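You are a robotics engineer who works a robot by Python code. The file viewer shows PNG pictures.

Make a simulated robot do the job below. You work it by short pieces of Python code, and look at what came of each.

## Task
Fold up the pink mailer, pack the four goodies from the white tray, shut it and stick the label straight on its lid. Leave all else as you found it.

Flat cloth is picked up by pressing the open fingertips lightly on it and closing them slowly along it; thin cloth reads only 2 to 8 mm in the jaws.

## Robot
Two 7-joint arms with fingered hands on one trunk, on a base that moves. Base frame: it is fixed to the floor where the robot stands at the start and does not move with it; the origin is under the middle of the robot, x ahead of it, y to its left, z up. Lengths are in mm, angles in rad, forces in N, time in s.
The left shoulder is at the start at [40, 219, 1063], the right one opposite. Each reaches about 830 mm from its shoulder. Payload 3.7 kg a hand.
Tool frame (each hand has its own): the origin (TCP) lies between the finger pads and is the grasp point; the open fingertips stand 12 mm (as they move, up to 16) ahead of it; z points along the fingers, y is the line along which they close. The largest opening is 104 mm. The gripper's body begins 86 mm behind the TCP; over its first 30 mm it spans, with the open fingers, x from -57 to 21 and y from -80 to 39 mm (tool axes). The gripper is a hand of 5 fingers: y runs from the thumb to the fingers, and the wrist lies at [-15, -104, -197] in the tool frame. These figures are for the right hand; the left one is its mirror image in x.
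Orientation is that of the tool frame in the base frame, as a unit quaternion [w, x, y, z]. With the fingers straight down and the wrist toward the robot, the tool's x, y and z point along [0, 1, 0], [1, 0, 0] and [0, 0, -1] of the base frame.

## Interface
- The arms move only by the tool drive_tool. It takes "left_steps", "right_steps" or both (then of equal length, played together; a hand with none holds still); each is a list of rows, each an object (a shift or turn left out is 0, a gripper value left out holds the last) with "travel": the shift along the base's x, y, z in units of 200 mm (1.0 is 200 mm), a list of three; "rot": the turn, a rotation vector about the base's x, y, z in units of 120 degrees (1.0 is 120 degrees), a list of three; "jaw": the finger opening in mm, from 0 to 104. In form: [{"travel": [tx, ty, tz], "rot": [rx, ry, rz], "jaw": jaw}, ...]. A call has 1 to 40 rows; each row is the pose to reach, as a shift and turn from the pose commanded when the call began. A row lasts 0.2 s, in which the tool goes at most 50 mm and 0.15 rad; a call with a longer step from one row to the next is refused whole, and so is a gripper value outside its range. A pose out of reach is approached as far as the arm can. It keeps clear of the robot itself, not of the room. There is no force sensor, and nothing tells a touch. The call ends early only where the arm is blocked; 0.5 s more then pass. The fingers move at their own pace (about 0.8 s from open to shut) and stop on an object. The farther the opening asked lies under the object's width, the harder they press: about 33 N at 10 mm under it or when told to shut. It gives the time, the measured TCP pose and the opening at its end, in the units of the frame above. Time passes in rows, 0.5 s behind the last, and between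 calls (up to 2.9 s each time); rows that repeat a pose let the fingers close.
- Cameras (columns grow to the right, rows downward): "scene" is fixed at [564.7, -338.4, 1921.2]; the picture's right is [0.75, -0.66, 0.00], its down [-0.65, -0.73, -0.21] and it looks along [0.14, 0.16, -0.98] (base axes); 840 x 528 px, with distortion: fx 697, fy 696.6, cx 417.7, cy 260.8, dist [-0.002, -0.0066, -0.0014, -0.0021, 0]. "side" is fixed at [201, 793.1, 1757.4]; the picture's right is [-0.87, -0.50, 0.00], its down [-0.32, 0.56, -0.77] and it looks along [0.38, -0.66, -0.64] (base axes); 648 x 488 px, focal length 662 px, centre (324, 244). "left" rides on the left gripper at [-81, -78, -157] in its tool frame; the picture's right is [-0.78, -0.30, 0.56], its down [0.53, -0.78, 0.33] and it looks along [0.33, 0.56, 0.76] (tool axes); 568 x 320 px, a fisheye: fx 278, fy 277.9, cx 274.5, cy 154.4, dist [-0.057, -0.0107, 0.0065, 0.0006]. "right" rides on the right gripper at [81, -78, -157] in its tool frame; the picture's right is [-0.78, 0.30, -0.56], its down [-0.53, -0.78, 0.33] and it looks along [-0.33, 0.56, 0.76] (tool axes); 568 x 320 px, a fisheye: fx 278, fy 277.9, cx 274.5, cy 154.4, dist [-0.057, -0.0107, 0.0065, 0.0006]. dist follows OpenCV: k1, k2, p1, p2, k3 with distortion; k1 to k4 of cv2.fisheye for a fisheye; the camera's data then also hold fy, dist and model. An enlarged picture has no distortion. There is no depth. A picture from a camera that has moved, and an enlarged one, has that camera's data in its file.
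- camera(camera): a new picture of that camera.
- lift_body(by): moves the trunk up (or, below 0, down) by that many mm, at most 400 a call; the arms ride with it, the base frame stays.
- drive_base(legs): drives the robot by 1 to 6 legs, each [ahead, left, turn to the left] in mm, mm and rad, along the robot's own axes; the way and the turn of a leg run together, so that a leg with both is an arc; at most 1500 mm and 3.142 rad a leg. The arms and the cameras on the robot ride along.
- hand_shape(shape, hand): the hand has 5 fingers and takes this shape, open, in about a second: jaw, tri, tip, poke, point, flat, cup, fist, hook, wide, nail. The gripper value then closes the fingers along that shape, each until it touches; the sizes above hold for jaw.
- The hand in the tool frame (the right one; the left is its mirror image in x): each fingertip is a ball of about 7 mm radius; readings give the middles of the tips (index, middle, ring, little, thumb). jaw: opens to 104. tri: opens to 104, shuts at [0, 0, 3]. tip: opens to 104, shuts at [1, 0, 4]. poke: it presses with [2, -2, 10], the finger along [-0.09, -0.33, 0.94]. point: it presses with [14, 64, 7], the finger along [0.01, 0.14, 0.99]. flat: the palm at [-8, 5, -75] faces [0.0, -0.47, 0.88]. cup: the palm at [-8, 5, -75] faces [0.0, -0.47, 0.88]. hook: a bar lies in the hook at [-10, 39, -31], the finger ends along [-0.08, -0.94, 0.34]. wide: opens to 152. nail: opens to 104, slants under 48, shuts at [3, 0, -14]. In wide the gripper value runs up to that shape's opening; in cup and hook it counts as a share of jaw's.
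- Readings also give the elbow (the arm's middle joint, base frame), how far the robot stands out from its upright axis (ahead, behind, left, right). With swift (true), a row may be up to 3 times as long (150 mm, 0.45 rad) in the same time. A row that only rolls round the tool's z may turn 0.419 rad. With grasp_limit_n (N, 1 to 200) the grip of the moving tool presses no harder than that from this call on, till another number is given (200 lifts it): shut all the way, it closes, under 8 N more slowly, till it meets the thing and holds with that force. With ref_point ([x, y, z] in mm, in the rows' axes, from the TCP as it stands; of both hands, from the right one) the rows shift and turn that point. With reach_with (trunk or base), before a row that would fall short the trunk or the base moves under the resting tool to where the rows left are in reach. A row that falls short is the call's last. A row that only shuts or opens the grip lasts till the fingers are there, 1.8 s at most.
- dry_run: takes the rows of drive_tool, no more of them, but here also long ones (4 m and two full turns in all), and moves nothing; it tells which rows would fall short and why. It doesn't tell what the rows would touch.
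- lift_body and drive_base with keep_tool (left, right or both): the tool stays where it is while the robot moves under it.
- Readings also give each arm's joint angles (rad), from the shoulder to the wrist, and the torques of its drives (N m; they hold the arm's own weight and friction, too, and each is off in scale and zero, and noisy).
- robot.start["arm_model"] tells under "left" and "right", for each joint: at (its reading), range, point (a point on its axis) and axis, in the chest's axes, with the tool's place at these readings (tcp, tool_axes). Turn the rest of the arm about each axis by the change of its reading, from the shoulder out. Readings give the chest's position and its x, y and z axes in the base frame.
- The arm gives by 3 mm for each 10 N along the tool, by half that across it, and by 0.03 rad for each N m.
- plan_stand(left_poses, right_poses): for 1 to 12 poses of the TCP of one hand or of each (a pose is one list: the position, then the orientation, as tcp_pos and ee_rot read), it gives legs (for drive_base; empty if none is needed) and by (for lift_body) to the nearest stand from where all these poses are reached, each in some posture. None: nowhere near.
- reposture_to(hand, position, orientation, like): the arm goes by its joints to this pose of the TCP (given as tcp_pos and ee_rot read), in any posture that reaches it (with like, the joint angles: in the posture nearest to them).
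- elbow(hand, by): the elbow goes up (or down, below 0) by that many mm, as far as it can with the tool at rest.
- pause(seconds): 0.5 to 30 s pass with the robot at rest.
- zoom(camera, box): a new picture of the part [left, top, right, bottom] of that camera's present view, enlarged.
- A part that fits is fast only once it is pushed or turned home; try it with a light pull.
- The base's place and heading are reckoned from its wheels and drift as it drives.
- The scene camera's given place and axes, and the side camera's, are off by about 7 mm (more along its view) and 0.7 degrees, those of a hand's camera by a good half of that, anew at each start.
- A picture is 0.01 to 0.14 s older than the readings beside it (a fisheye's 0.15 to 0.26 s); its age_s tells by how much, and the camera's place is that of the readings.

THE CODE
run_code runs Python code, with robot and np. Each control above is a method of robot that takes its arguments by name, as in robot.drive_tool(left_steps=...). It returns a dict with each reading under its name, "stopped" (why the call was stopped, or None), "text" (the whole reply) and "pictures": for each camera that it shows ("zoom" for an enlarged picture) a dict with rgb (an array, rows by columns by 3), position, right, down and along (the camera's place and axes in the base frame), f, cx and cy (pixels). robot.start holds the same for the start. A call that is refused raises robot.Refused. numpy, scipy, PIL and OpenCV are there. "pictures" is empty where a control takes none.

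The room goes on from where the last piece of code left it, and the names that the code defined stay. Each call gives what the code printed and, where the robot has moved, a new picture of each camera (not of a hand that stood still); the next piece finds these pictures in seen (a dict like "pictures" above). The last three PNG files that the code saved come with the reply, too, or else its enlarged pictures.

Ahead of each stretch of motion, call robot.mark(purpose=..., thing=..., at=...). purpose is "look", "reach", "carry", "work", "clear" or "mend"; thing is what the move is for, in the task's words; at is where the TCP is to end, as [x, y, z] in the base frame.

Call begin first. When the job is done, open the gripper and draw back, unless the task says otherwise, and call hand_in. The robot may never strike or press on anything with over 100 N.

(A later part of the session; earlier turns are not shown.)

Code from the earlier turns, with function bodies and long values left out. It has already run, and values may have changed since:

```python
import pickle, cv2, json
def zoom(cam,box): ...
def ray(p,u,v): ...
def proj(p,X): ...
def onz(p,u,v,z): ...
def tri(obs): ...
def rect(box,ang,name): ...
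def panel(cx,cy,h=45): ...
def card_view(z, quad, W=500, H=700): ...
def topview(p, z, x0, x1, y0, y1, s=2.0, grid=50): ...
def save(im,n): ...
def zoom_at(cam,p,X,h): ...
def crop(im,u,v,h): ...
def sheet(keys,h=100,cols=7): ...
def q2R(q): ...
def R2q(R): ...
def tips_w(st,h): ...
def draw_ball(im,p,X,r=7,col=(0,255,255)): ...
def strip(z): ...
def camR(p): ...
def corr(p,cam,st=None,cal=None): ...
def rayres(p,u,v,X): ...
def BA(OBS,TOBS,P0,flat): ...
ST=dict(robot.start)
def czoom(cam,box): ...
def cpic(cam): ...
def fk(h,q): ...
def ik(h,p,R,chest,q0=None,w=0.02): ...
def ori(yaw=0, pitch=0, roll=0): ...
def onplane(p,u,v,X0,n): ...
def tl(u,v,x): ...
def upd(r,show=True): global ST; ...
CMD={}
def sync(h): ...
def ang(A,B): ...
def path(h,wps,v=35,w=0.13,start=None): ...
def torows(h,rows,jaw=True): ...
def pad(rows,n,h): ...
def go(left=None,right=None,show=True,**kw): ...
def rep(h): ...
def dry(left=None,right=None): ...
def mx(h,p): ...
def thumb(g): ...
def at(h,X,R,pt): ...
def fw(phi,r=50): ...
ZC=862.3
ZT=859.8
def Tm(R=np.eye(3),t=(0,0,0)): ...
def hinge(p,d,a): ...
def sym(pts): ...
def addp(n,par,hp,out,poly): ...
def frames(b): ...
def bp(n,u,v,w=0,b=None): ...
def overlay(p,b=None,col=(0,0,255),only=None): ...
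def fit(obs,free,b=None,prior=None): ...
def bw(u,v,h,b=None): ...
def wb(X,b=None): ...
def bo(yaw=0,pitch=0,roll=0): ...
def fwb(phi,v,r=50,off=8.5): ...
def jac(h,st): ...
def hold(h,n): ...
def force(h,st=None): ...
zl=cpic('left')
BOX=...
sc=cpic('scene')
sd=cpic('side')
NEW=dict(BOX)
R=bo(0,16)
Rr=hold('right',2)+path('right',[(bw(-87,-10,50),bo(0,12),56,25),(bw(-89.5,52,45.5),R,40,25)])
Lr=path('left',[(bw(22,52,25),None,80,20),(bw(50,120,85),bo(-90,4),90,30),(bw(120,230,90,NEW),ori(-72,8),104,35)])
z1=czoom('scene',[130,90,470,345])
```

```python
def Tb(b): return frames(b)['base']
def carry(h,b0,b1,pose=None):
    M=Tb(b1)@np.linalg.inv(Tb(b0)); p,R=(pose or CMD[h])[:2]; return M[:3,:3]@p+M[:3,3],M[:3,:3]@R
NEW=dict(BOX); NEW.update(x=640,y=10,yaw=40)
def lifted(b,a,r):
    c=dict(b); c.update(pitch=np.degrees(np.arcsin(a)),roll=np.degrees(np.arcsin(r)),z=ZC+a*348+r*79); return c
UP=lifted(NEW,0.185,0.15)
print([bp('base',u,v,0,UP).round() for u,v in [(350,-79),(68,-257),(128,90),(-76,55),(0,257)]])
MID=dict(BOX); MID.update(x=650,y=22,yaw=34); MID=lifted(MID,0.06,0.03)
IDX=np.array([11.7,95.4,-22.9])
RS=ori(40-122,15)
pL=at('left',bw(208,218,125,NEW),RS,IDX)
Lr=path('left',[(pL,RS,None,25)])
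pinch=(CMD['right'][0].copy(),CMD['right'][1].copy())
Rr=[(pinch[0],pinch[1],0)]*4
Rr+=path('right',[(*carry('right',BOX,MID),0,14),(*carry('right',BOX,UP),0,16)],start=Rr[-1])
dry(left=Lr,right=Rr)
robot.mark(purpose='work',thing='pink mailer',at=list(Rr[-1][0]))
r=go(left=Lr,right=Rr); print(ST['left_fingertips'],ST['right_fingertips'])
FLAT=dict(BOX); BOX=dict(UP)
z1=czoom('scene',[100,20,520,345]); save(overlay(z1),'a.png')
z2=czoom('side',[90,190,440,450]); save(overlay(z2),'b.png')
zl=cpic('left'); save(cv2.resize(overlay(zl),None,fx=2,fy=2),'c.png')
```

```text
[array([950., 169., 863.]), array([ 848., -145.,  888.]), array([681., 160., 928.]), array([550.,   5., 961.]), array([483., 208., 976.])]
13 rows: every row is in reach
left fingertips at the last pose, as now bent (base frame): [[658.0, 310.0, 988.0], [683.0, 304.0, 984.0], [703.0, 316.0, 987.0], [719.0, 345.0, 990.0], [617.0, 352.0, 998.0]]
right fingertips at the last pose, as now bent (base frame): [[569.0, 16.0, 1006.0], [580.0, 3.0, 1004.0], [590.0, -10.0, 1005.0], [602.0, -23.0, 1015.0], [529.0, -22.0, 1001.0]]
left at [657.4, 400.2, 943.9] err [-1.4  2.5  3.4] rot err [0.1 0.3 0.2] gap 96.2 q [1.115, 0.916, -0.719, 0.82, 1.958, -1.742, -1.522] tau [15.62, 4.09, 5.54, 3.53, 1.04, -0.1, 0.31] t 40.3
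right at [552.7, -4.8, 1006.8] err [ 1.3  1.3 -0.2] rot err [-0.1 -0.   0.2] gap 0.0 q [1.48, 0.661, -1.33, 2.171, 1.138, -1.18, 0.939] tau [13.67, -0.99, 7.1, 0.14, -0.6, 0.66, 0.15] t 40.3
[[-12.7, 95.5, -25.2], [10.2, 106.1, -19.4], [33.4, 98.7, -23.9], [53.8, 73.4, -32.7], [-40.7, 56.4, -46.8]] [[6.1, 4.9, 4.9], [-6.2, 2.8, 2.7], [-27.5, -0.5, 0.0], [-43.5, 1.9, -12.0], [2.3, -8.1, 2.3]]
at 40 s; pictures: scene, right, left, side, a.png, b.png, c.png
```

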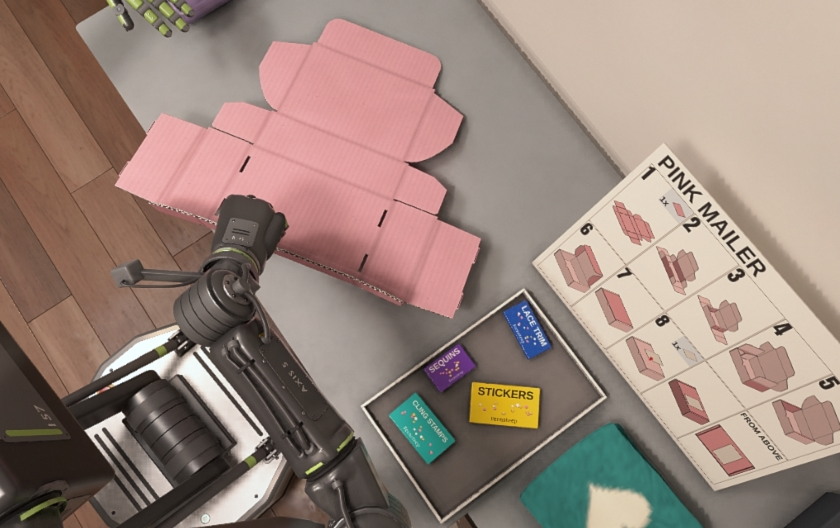

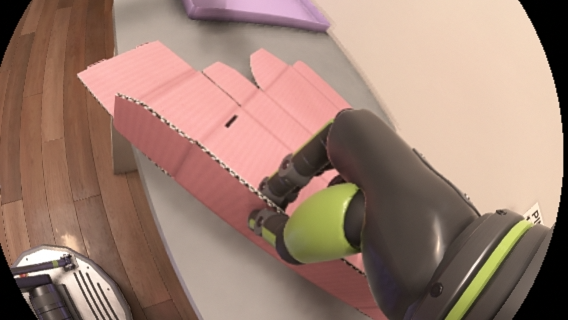

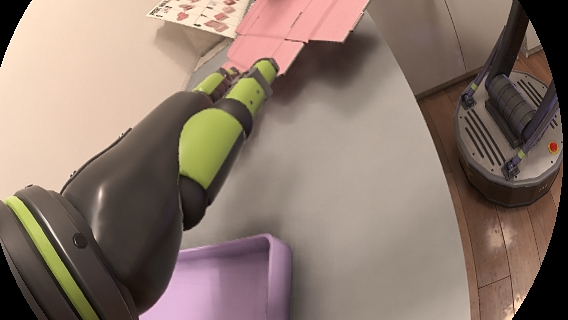

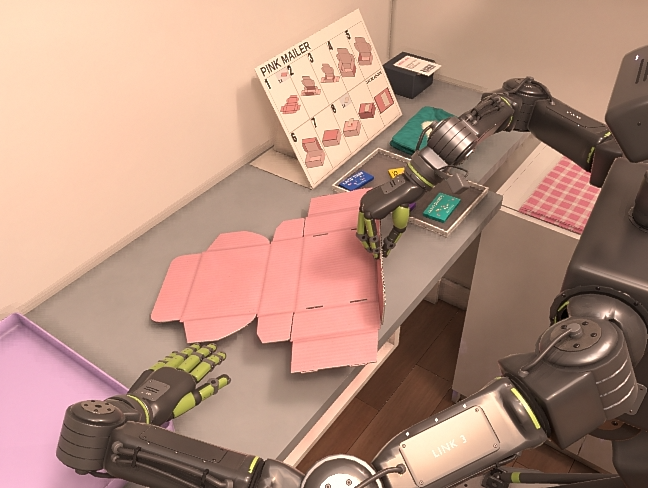

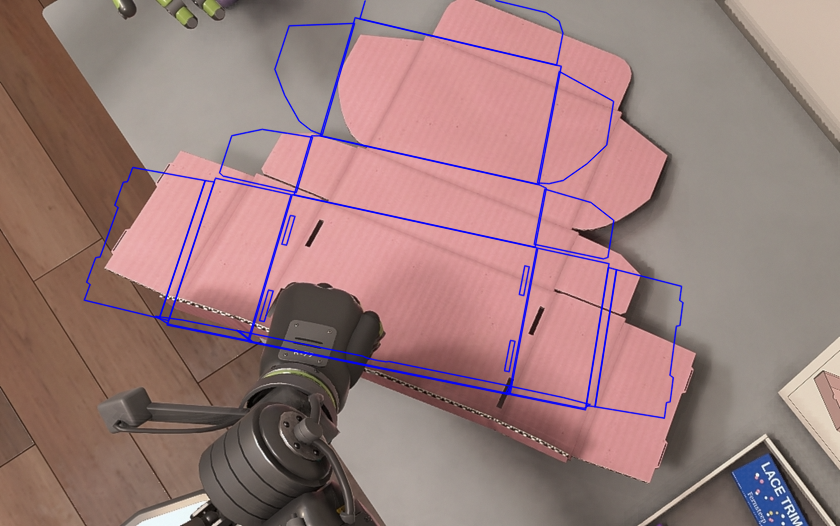

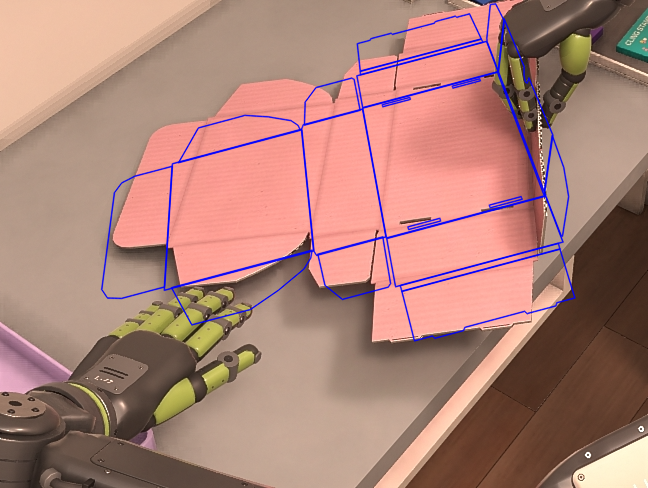

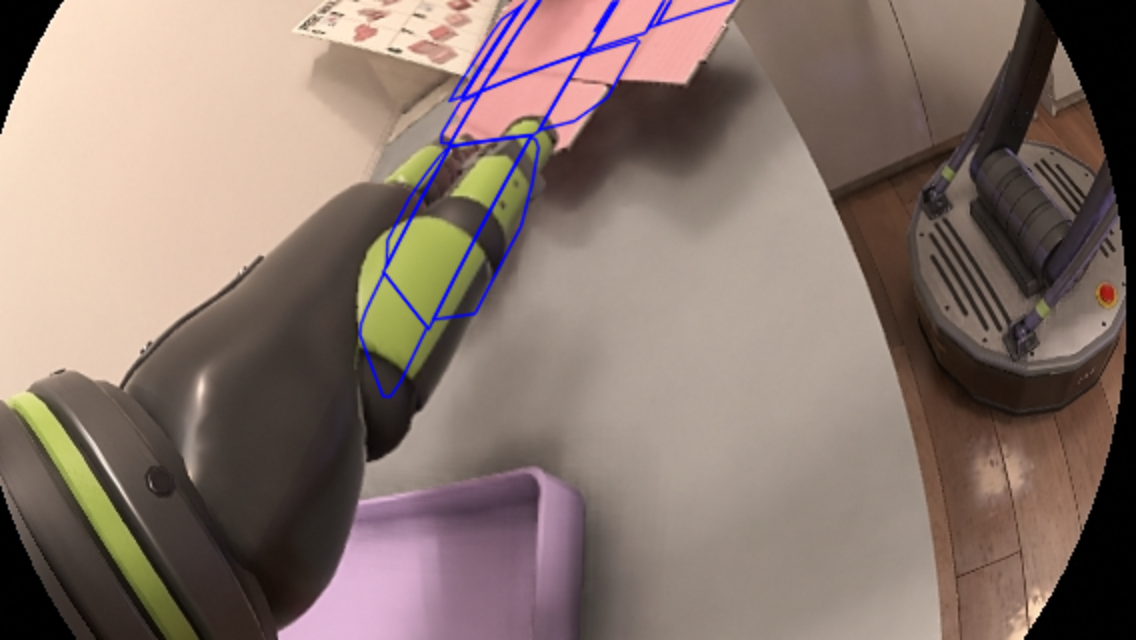

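```python
BOX['yaw']=30
BOX=fit([(z1,695,353,'iR',(68.4,-257.2)),(z1,650,482,'iR',(-68.4,-257.2)),(z1,182,151,'iL',(68.4,257.2)),(z1,105,267,'iL',(-68.4,257.2)),(z1,314,233,'base',(39,109.3)),(z1,537,321,'base',(39,-109.3)),(z1,667,156,'dR',(260,-163.6)),(z1,360,35,'dL',(260,163.6)),(z1,284,133,'eBL',(123.5,183)),(z1,640,273,'eBR',(123.5,-183)),
(z2,372,340,'iL',(68.4,257.2)),(z2,532,321,'iL',(-68.4,257.2)),(z2,180,285,'dL',(260,163.6)),(z2,323,286,'eBL',(123.5,183)),(z2,415,221,'base',(39,109.3)),(z2,410,18,'iR',(68.4,-257.2)),(z2,243,83,'dR',(260,-163.6)),(z1,569,459,'eFR',(-124.3,-183)),(z1,160,297,'eFL',(-124.3,183))],['x','y','z','yaw','pitch','roll','B','lid','F'])
for n,u,v in [('tuck',350,-79),('tuck',350,79),('iR',68,-257),('B',128,90),('eBL',123,183),('lid',200,104),('dL',206,164),('dL',260,164),('base',-76,55),('iL',68,257)]: print(n,u,v,bp(n,u,v)-[0,0,ZT])
save(overlay(z1),'a.png');save(overlay(z2),'b.png')
print(tips_w(ST,'right'))
```

```text
{'x': np.float64(635.4), 'y': np.float64(-8.2), 'z': np.float64(934.0), 'yaw': np.float64(28.2), 'pitch': np.float64(13.1), 'roll': np.float64(4.1), 'B': np.float64(3.8), 'lid': np.float64(-1.6), 'F': np.float64(69.2)} res [0.3 1.5 0.4 1.5 1.2 1.4 1.2 1.3 2.3 1.6 0.2 2.  1.3 3.1 1.4 0.3 1.3 2.5
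 0.4]
tuck 350 -79 [972.5  82.5   1.9]
tuck 350 79 [900.7 221.8  12.7]
iR 68 -257 [ 810.1 -203.7   41.3]
B 128 90 [704.3 129.7  54.9]
eBL 123 183 [657.8 209.4  62. ]
lid 200 104 [760.1 175.1  42.7]
dL 206 164 [738.1 230.7  45.7]
dL 260 164 [784.6 255.5  35.5]
base -76 55 [545.5   5.5  95.1]
iL 68 257 [576.7 249.4  76.5]
[[ 552.7    3.7 1003.3]
 [ 558.7   -7.4 1003.5]
 [ 569.3  -26.4 1002.8]
 [ 581.3  -39.3 1012.5]
 [ 544.9   -7.6 1004.1]]
at 40 s; pictures: a.png, b.png
```

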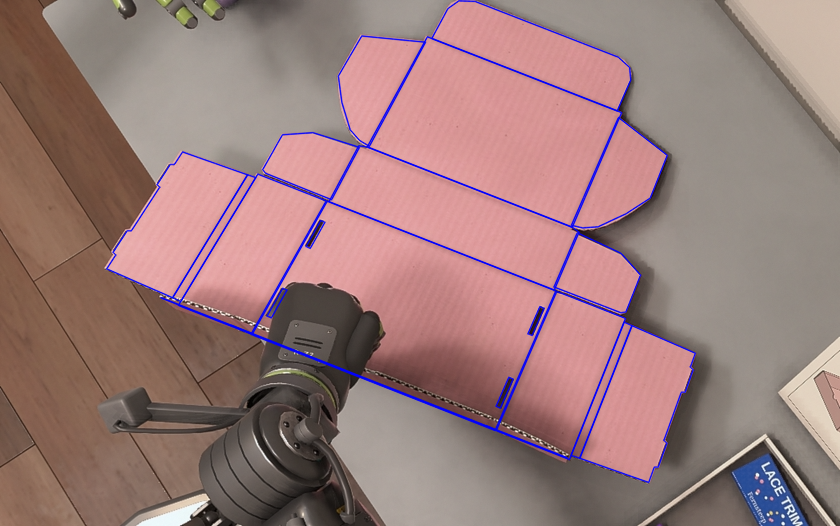

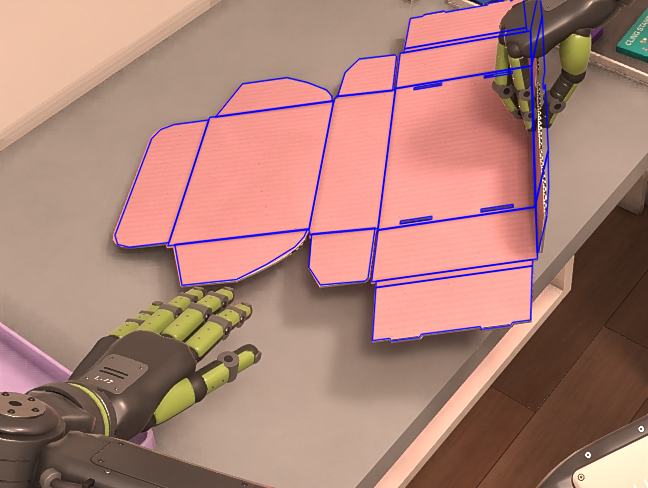

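```python
IDX=np.array([12.7,95.5,-25.2])
G=dict(BOX); G.update(x=638.5,y=-7.1,z=ZC,pitch=0,roll=0)
UP2=dict(BOX); UP2['roll']+=4; UP2['pitch']+=1.2; UP2['z']+=13
Rr=path('right',[(*carry('right',BOX,UP2),0,6)])
def Lflat(u,v,h,yaw,pitch,sp=30): 
    R=ori(G['yaw']+yaw,pitch); return (at('left',bw(u,v,h,G),R,IDX),R,None,sp)
Lr=path('left',[Lflat(185,235,45,-106,17),Lflat(168,185,25,-110,19,22),Lflat(146,130,20,-114,20,20),Lflat(129,88,20,-117,20,16)])
dry(left=Lr,right=Rr)
for p,R,j in Lr: print(p,(p+R@mx('left',[-15,-55,-130])).round(),(p+R@mx('left',[-15,-104,-197])).round())
```

```text
12 rows: every row is in reach
left fingertips at the last pose, as now bent (base frame): [[711.0, 130.0, 883.0], [734.0, 120.0, 882.0], [756.0, 129.0, 883.0], [776.0, 156.0, 883.0], [681.0, 174.0, 891.0]]
right fingertips at the last pose, as now bent (base frame): [[556.0, 0.0, 1021.0], [562.0, -11.0, 1020.0], [571.0, -30.0, 1018.0], [583.0, -43.0, 1027.0], [548.0, -11.0, 1022.0]]
[668.4 393.1 905.5] [ 669.  482. 1016.] [ 658.  547. 1067.]
[677.  384.6 876.8] [675. 475. 986.] [ 663.  540. 1037.]
[684.4 373.8 857.2] [680. 465. 966.] [ 666.  530. 1015.]
[690.5 358.7 845.6] [688. 452. 953.] [ 675.  517. 1002.]
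[695.7 337.8 837.1] [695. 432. 943.] [684. 499. 991.]
[700.5 316.9 832.1] [702. 412. 937.] [692. 480. 984.]
[704.8 297.2 829.1] [708. 393. 934.] [700. 461. 981.]
[708.7 277.5 826.9] [714. 374. 931.] [708. 442. 977.]
[712.4 259.2 826. ] [720. 356. 929.] [715. 425. 976.]
[715.7 242.6 826. ] [725. 339. 929.] [721. 408. 976.]
[718.8 227.1 826. ] [730. 324. 929.] [727. 393. 976.]
[721.7 212.8 826. ] [735. 309. 929.] [733. 378. 976.]
at 40 s; pictures: scene, side
```

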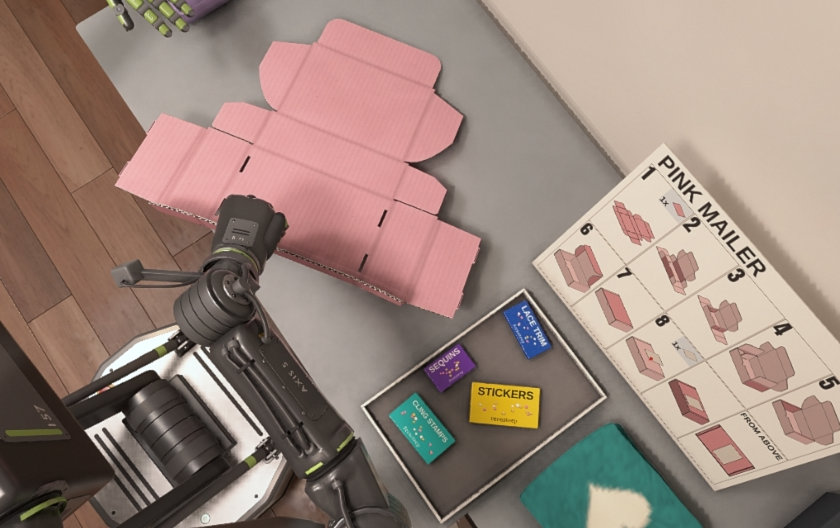

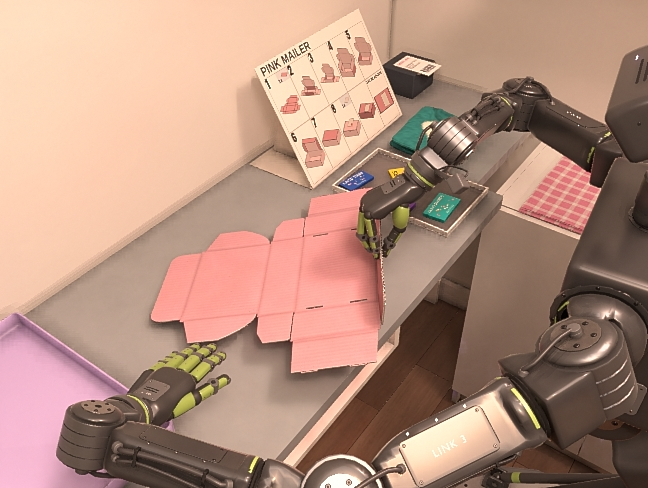

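```python
Lr=path('left',[Lflat(185,235,48,-106,17),Lflat(168,185,29,-110,19,22),Lflat(146,130,23,-114,20,20),Lflat(129,88,21,-117,20,16)])
robot.mark(purpose='reach',thing='back wall of the mailer',at=list(Lr[-1][0]))
r=go(left=Lr,right=Rr); print(wb(tips_w(ST,'left'),G))
BOX=dict(UP2)
z1=czoom('scene',[100,20,520,345]); save(overlay(z1),'a.png')
z2=czoom('side',[90,190,440,450]); save(overlay(z2),'b.png')
```

```text
left at [720.5, 211.9, 828.2] err [-1.2 -0.9  1.2] rot err [0.1 0.3 0.3] gap 96.2 q [1.059, 0.48, -0.785, 0.585, 1.892, -1.517, -1.665] tau [19.02, 1.24, 5.03, 3.89, 1.22, -0.21, 0.26] t 43.2
right at [554.9, -8.9, 1024.3] err [-0.3 -0.4  0.1] rot err [ 0.1  0.1 -0.1] gap 0.0 q [1.487, 0.686, -1.283, 2.143, 1.234, -1.162, 0.923] tau [13.91, -0.66, 7.49, -0.1, -0.38, 0.75, 0.02] t 43.2
[[128.1  87.4  22.2]
 [143.2  66.4  20.2]
 [167.7  63.6  21.8]
 [198.   78.3  21.4]
 [122.9 139.4  29.3]]
at 43 s; pictures: scene, right, left, side, a.png, b.png
```

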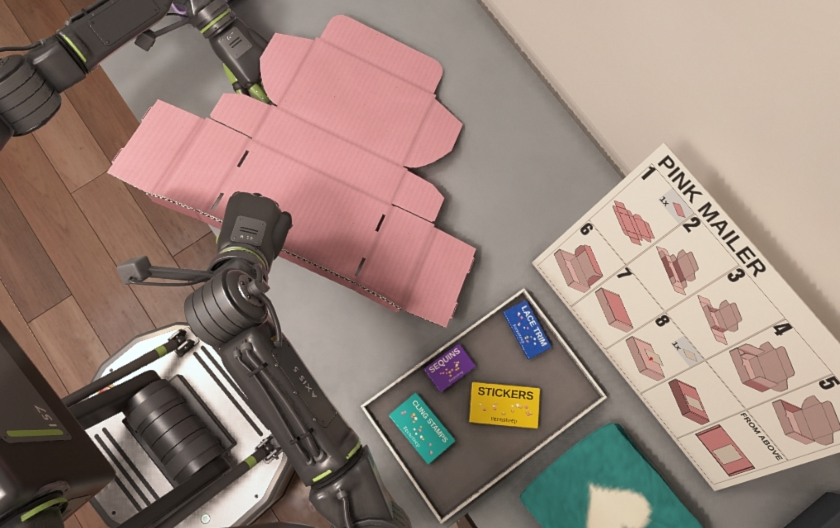

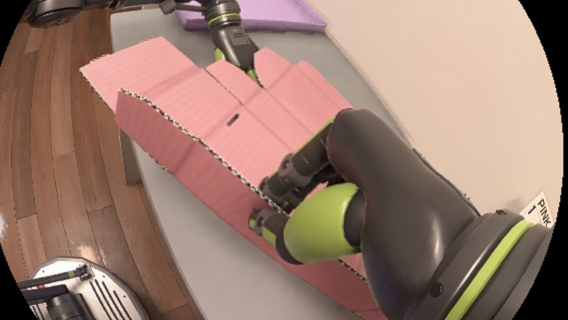

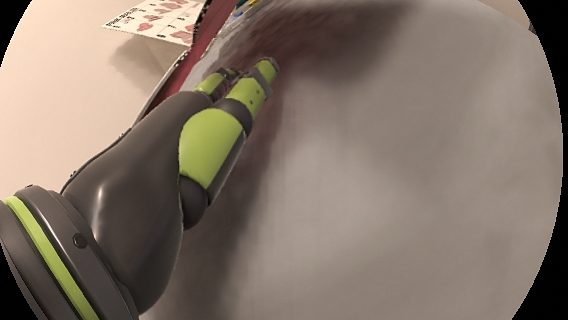

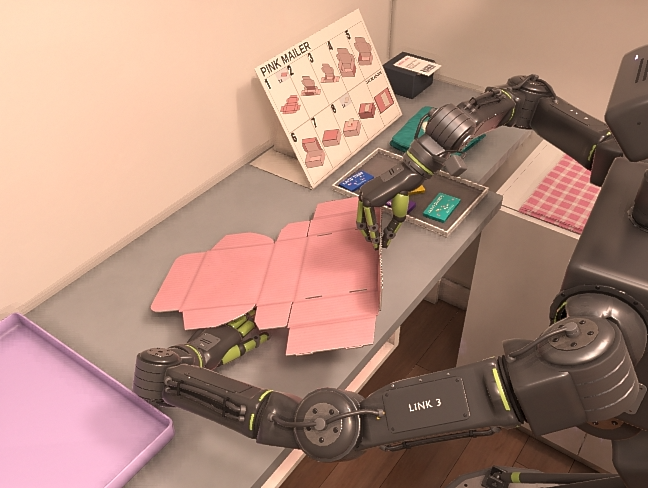

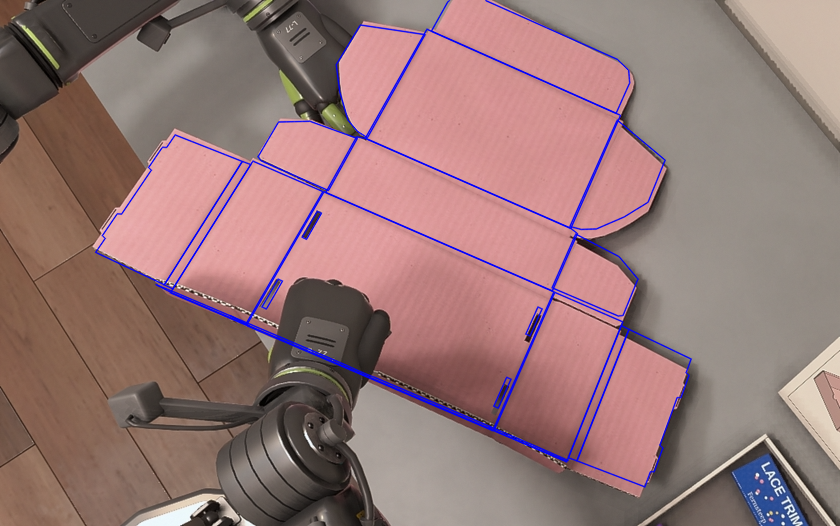

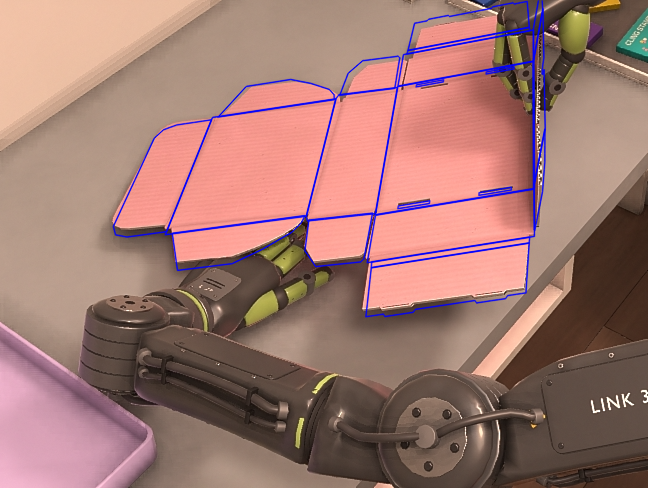

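```python
DN=dict(G); DN.update(pitch=-8,z=ZC+76*np.sin(np.radians(8))+1.5,x=G['x']-1)
p1,R1=carry('right',UP2,DN); print(wb(p1,G))
Rr=path('right',[(p1+[0,0,12],R1,0,22),(p1,R1,0,8)])
robot.mark(purpose='work',thing='pink mailer',at=list(p1))
r=go(right=Rr)
R=ori(G['yaw'],12)
Rr=[(p1,R1,50)]*2; Rr+=path('right',[(bw(-100,55,40,G),R,80,12)],start=Rr[-1])
robot.mark(purpose='reach',thing='base of the mailer',at=list(Rr[-1][0]))
r=go(right=Rr); print(wb(tips_w(ST,'right'),G))
BOX=dict(DN); BOX['F']=73
z1=czoom('scene',[100,20,520,345]); save(overlay(z1),'a.png')
z2=czoom('side',[90,190,440,450]); save(overlay(z2),'b.png')
```

```text
[-94.8  45.7  50.8]
right at [532.7, -12.1, 913.6] err [-0.6 -0.5  0.5] rot err [-0.1  0.1 -0.1] gap 0.0 q [1.037, 0.792, -1.466, 2.398, 0.194, -1.007, 1.119] tau [10.69, 1.22, 5.69, 2.5, -0.56, 0.25, 0.09] t 45.0
right at [524.4, -5.6, 902.0] err [ 0.   0.2 -0.3] rot err [-0.3 -0.1  0.1] gap 79.0 q [1.114, 0.578, -1.456, 2.36, 0.394, -1.431, 1.216] tau [12.7, -0.83, 6.3, 2.58, -0.8, 0.22, 0.02] t 47.5
[[ -52.6   61.3   45. ]
 [ -52.6   44.6   45.7]
 [ -53.5   27.6   48.6]
 [ -56.3   13.3   63.7]
 [-146.8   55.2   26.5]]
at 48 s; pictures: scene, right, side, a.png, b.png
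```

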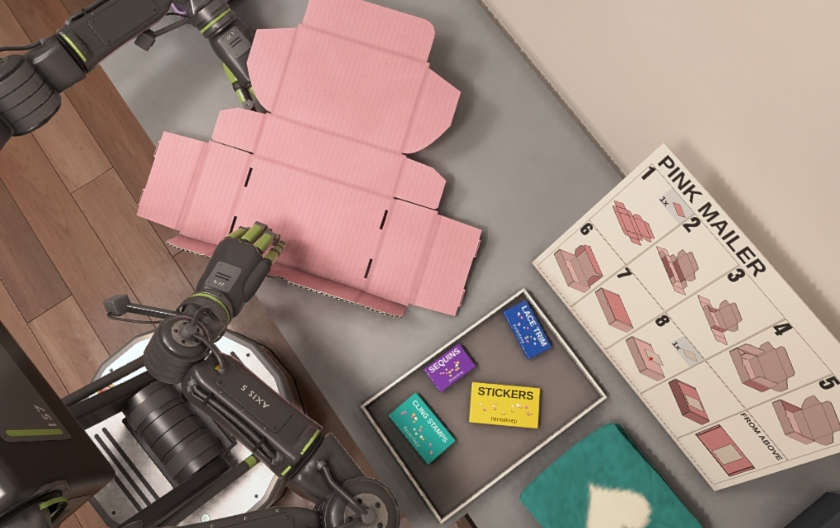

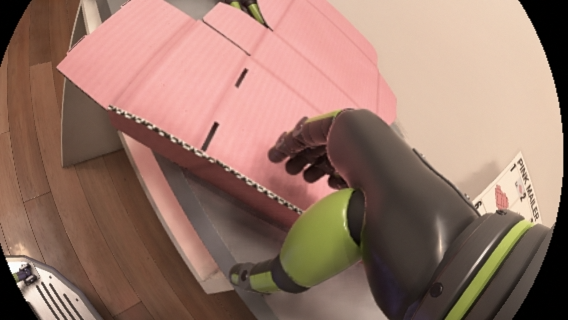

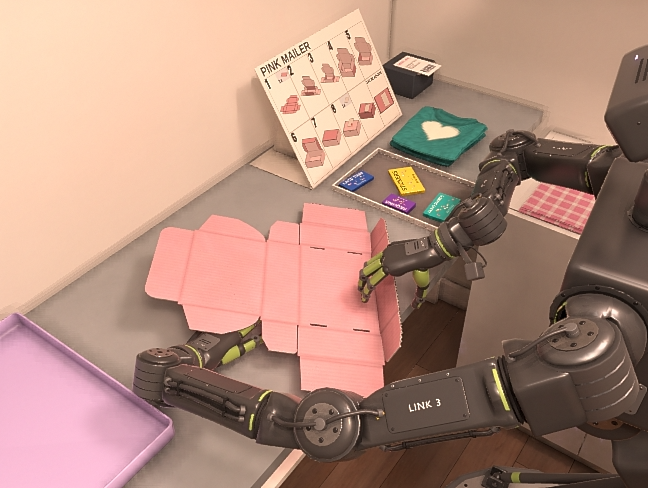

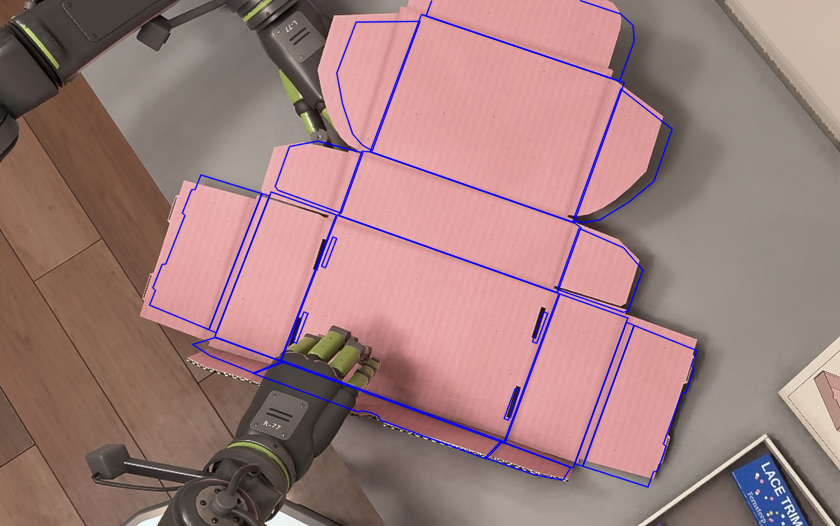

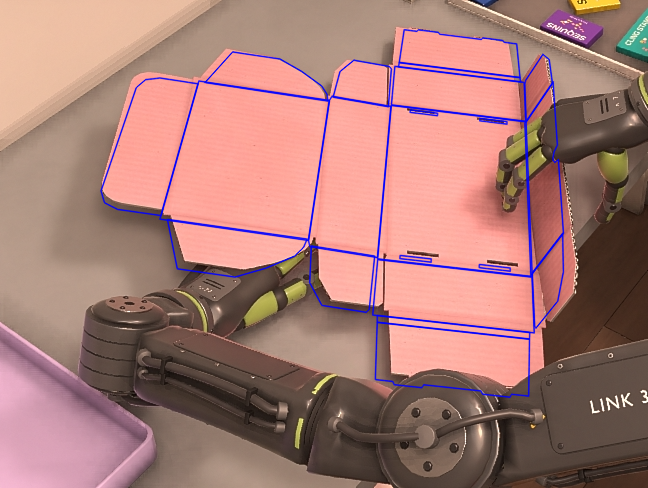

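```python
BOX=fit([(z1,697,339,'iR',(68.4,-257.2)),(z1,655,478,'iR',(-68.4,-257.2)),(z1,185,180,'iL',(68.4,257.2)),(z1,141,316,'iL',(-68.4,257.2)),(z1,320,255,'base',(39,109.3)),(z1,539,323,'base',(39,-109.3)),(z1,511,402,'base',(-39,-109.3)),(z1,664,118,'dR',(260,-163.6)),(z1,333,15,'dL',(260,163.6)),(z1,275,146,'eBL',(123.5,183)),
(z2,391,374,'iL',(68.4,257.2)),(z2,187,263,'dL',(260,163.6)),(z2,422,254,'base',(39,109.3)),(z2,502,263,'base',(-39,109.3)),(z2,423,110,'base',(39,-109.3)),(z2,397,27,'iR',(68.4,-257.2)),(z2,227,49,'dR',(260,-163.6)),(z1,566,477,'eFR',(-124.3,-183)),(z1,188,358,'eFL',(-124.3,183))],['x','y','z','yaw','pitch','roll','B','lid','F'])
for n,u,v in [('base',-76,115),('base',-76,55),('base',-76,-115),('base',76,115),('B',128,90),('iR',-68,-257)]: print(n,u,v,bp(n,u,v)-[0,0,ZT])
```

```text
{'x': np.float64(634.5), 'y': np.float64(-7.4), 'z': np.float64(880.8), 'yaw': np.float64(30.5), 'pitch': np.float64(-10.7), 'roll': np.float64(1.0), 'B': np.float64(6.0), 'lid': np.float64(-6.3), 'F': np.float64(71.5)} res [1.3 2.7 0.9 0.8 0.5 1.7 1.5 2.4 3.7 2.4 1.  1.8 1.3 0.5 1.5 0.9 0.9 1.5
 0.6]
base -76 115 [512.2  53.1   8.9]
base -76 55 [542.6   1.9   7.9]
base -76 -115 [ 629.  -143.4    4.9]
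base 76 115 [640.  128.5  37.1]
B 128 90 [695.3 132.2  51.5]
iR -68 -257 [ 707.8 -260.7    4. ]
at 48 s; pictures: none, as the robot has not moved
```

```python
G=dict(BOX); G.update(x=635.5,y=-6.9,z=ZC,pitch=0,roll=0,yaw=30.5,B=30,lid=0,F=73)
R=ori(G['yaw'],8); TIP=np.array([-2.5,46.5,4.2])
Rr=path('right',[(at('right',bw(-49,55,22,G),R,TIP),R,80,14),(at('right',bw(-49,55,6,G),R,TIP),R,80,6),(at('right',bw(-49,55,-6,G),R,TIP),R,80,6)])
robot.mark(purpose='work',thing='base of the mailer',at=list(Rr[-1][0]))
r=go(right=Rr); print(wb(tips_w(ST,'right'),G)); print(wb(tips_w(ST,'left'),G))
BOX=dict(G)
z1=czoom('scene',[100,20,520,345]); save(overlay(z1),'a.png')
z2=czoom('side',[90,190,440,450]); save(overlay(z2),'b.png')
```

```text
right at [524.3, -5.1, 867.8] err [ 0.4  0.8 13.8] rot err [ 1.2 -2.7 -0. ] gap 77.8 q [1.061, 0.595, -1.511, 2.293, 0.337, -1.323, 1.183] tau [3.19, 0.48, -1.85, -1.68, 1.96, -0.56, 0.02] t 49.4
[[ -47.6   64.     9.9]
 [ -48.    46.1   11.9]
 [ -48.5   30.3   13.5]
 [ -51.    15.8   29.4]
 [-142.1   58.1   -6.9]]
[[133.5  80.2  18.4]
 [146.9  59.4  19.9]
 [171.4  55.7  21.6]
 [202.2  69.2  21.1]
 [129.5 133.1  28.8]]
at 49 s; pictures: scene, right, left, side, a.png, b.png
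```

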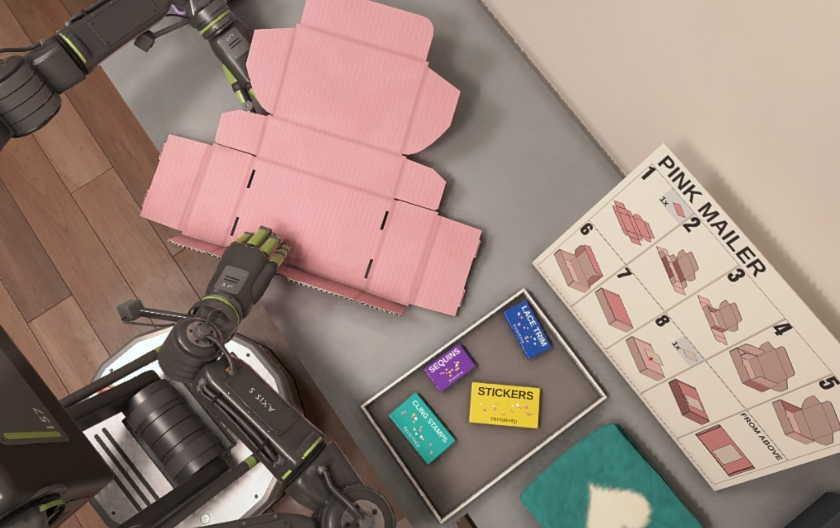

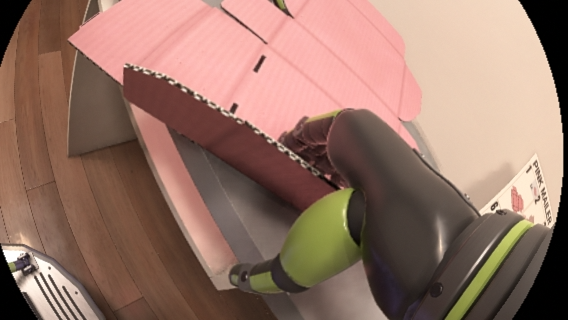

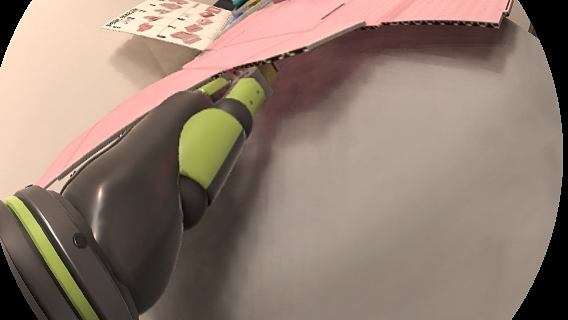

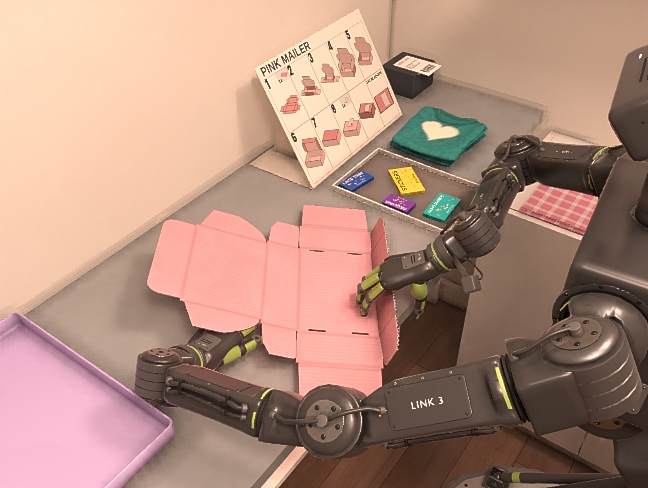

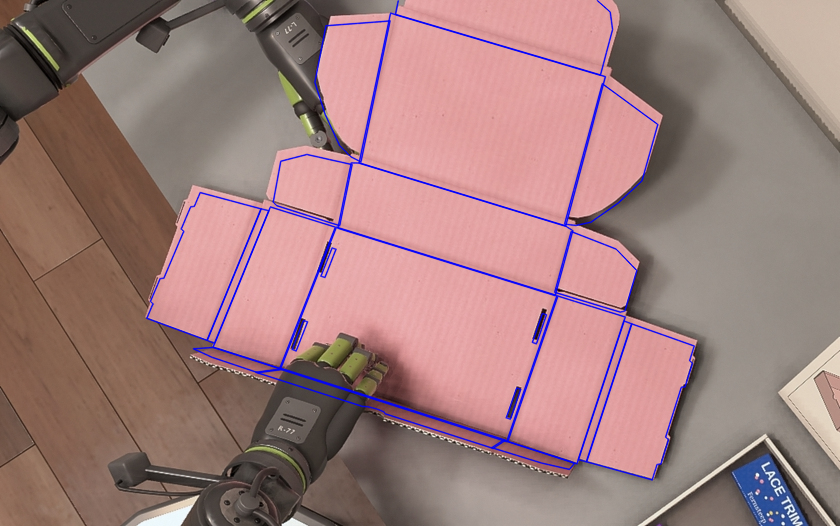

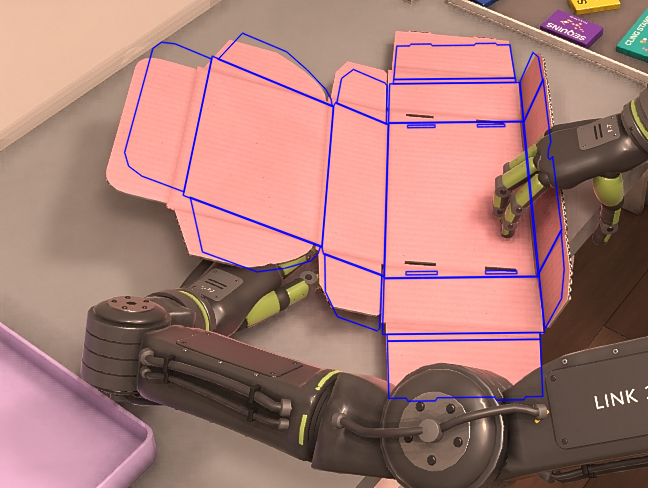

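```python
BOX=fit([(z1,697,340,'iR',(68.4,-257.2)),(z1,655,479,'iR',(-68.4,-257.2)),(z1,192,185,'iL',(68.4,257.2)),(z1,146,318,'iL',(-68.4,257.2)),(z1,324,257,'base',(39,109.3)),(z1,540,325,'base',(39,-109.3)),(z1,512,403,'base',(-39,-109.3)),(z1,662,117,'dR',(260,-163.6)),(z1,330,15,'dL',(260,163.6)),(z1,276,150,'eBL',(123.5,183)),(z1,640,263,'eBR',(123.5,-183)),
(z2,192,255,'dL',(260,163.6)),(z2,420,263,'base',(39,109.3)),(z2,500,269,'base',(-39,109.3)),(z2,420,116,'base',(39,-109.3)),(z2,396,31,'iR',(68.4,-257.2)),(z2,228,42,'dR',(260,-163.6)),(z2,333,311,'eBL',(123.5,183)),(z1,567,475,'eFR',(-124.3,-183)),(z1,191,355,'eFL',(-124.3,183))],['x','y','z','yaw','pitch','roll','B','lid','F','eBL','dL'])
for n,u,v in [('base',-76,115),('base',-76,55),('base',-76,-115),('base',76,115),('B',128,90),('iR',-68,-257)]: print(n,u,v,bp(n,u,v)-[0,0,ZT])
save(overlay(z2),'b.png')
a=czoom('left',[150,0,400,150]); save(a['rgb'],'a.png')
a=czoom('right',[180,60,380,260]); save(a['rgb'],'c.png')
```

```text
{'x': np.float64(635.7), 'y': np.float64(-6.9), 'z': np.float64(872.4), 'yaw': np.float64(30.6), 'pitch': np.float64(-7.9), 'roll': np.float64(-0.2), 'B': np.float64(8.0), 'lid': np.float64(3.9), 'F': np.float64(72.2), 'eBL': np.float64(0.2), 'dL': np.float64(10.5)} res [1.3 2.5 0.9 0.9 0.5 2.2 2.  1.9 2.4 3.8 2.2 1.8 1.5 0.6 1.2 1.2 1.4 1.6
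 0.3 0.8]
base -76 115 [513.2  53.4   1.8]
base -76 55 [543.5   2.1   2. ]
base -76 -115 [ 629.5 -143.4    2.7]
base 76 115 [641.9 129.7  22.6]
B 128 90 [697.2 133.5  36.8]
iR -68 -257 [ 708.2 -260.8    4.3]
at 49 s; pictures: b.png, a.png, c.png
```

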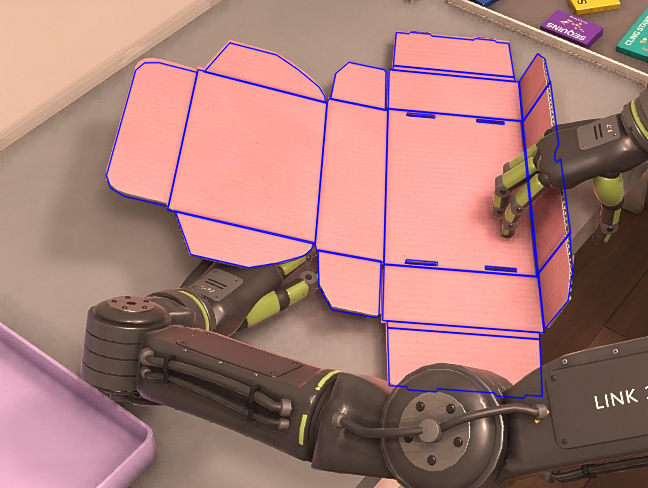

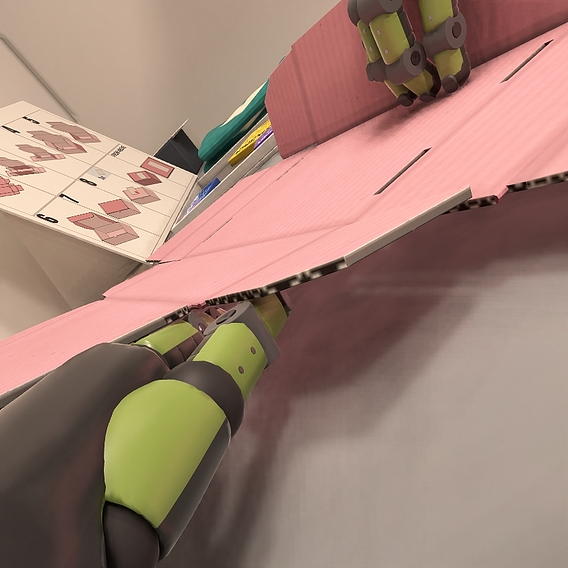

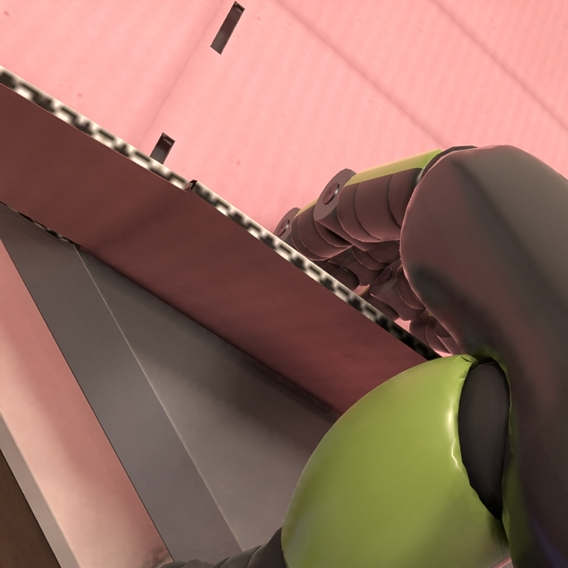

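```python
R=ori(G['yaw'],8); TIP=np.array([-2.5,56,3.8])
Rr=path('right',[(at('right',bw(-47,55,24,G),R,np.array([-2.5,48,4])),R,84,16),(at('right',bw(-24,56,30,G),R,TIP),R,100,14),(at('right',bw(-20,56,8,G),R,TIP),R,100,9),(at('right',bw(-20,56,-8,G),R,TIP),R,100,6)])
robot.mark(purpose='mend',thing='hold on the base of the mailer',at=list(Rr[-1][0]))
r=go(right=Rr); print(wb(tips_w(ST,'right'),G)); print(wb(tips_w(ST,'left'),G))
BOX=dict(G)
z1=czoom('scene',[100,20,520,345]); save(overlay(z1),'a.png')
z2=czoom('side',[90,190,440,450]); save(overlay(z2),'b.png')
```

```text
right at [542.1, 7.2, 861.9] err [ 1.8  2.3 11.6] rot err [ 1.2 -2.7 -0. ] gap 94.6 q [1.063, 0.55, -1.503, 2.211, 0.347, -1.29, 1.164] tau [4.75, 0.29, -0.25, -1.17, 1.53, -0.36, 0.09] t 51.7
[[ -17.    65.8    7.9]
 [ -15.1   47.5    8.1]
 [ -16.5   31.3   10.9]
 [ -21.6   16.7   29.9]
 [-129.7   59.4  -13.3]]
[[134.8  79.8  19.4]
 [146.9  58.3  18.9]
 [171.3  54.3  20.7]
 [202.2  67.7  20.5]
 [130.6 132.   26.7]]
at 52 s; pictures: scene, right, left, side, a.png, b.png
```

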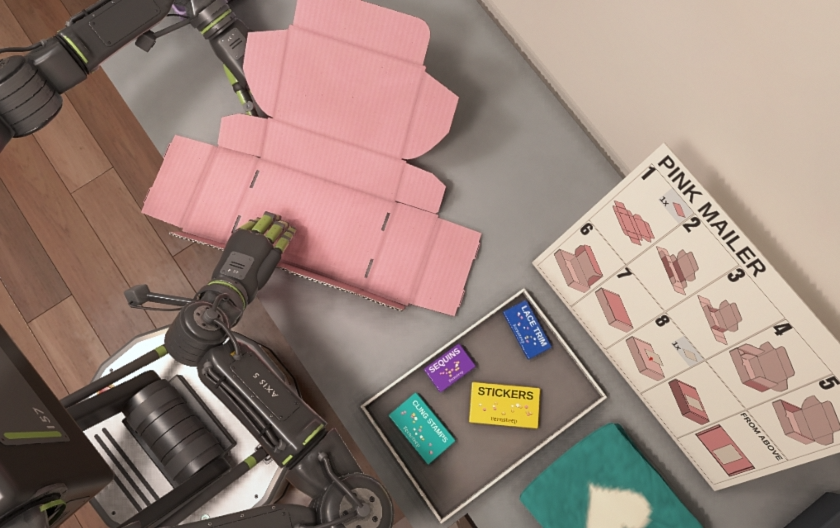

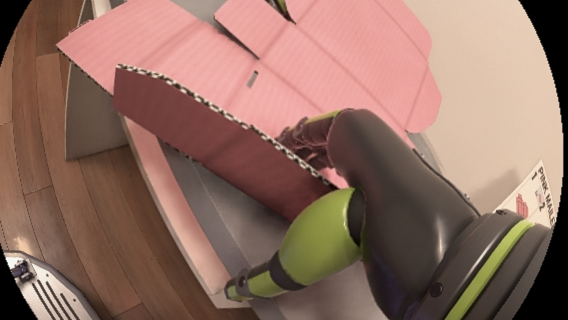

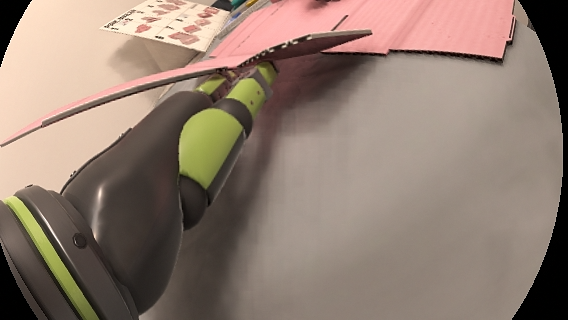

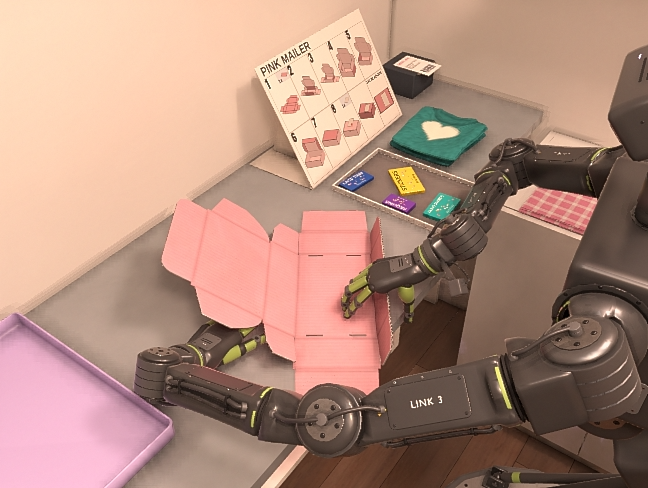

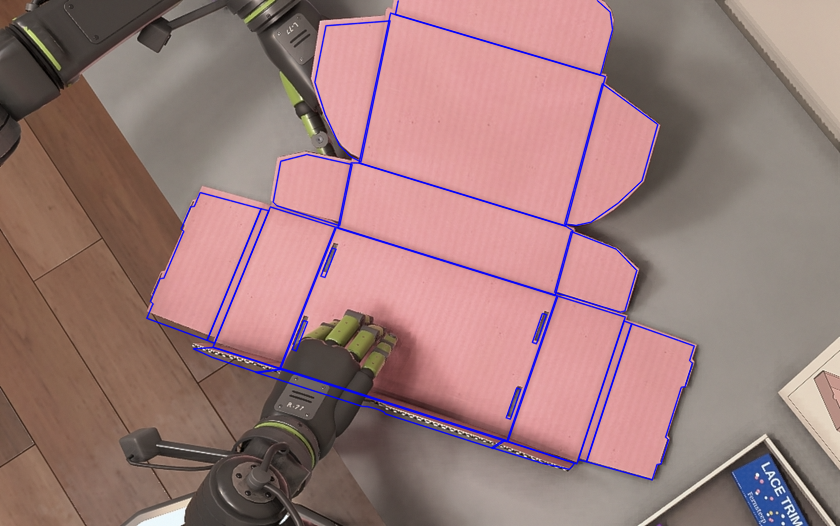

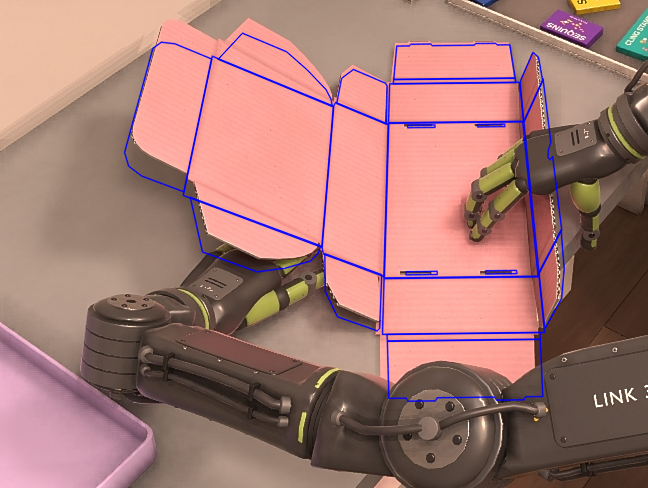

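```python
G.update(x=636.3,y=-6.0,yaw=30.2); BOX=dict(G)
def bwall(phi,r=54,off=9.0):
    a=np.radians(phi); return 75.6+r*np.cos(a)+off*np.sin(a),-1.2+r*np.sin(a)-off*np.cos(a)
wp=[]
for ph,pt in ((42,20),(58,17),(75,12),(92,8),(108,6)):
    u,h=bwall(ph); wp.append(Lflat(u,82,h,-118,pt,12))
Lr=path('left',wp); dry(left=Lr)
robot.mark(purpose='work',thing='back wall of the mailer',at=list(Lr[-1][0]))
r=go(left=Lr); rep('right'); print(wb(tips_w(ST,'left'),G))
BOX['B']=105;BOX['lid']=3
z1=czoom('scene',[100,20,520,345]); save(overlay(z1),'a.png')
z2=czoom('side',[140,130,490,400]); save(overlay(z2),'b.png')
```

```text
8 rows: every row is in reach
left fingertips at the last pose, as now bent (base frame): [[655.0, 98.0, 915.0], [677.0, 88.0, 912.0], [699.0, 97.0, 915.0], [719.0, 124.0, 922.0], [624.0, 138.0, 933.0]]
left at [664.5, 194.0, 882.9] err [2.  2.4 2.7] rot err [-0.3  0.2  1.5] gap 95.8 q [0.984, 0.716, -0.838, 1.318, 1.738, -1.398, -1.107] tau [15.64, -2.25, 6.5, 6.91, 2.7, -0.68, 0.02] t 53.8
right at [544.4, 7.1, 862.8] err [ 4.1  2.2 12.5] rot err [ 1.3 -2.9 -0.5] gap 94.3 q [1.063, 0.552, -1.501, 2.215, 0.34, -1.293, 1.168] tau [3.63, -0.6, -1.3, -1.07, 2.12, -0.13, 0.02] t 53.8
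[[ 76.7  79.9  53.7]
 [ 88.   61.6  51.5]
 [112.3  58.3  55.1]
 [141.9  72.5  61.4]
 [ 63.5 133.   73.3]]
at 54 s; pictures: scene, left, side, a.png, b.png
```

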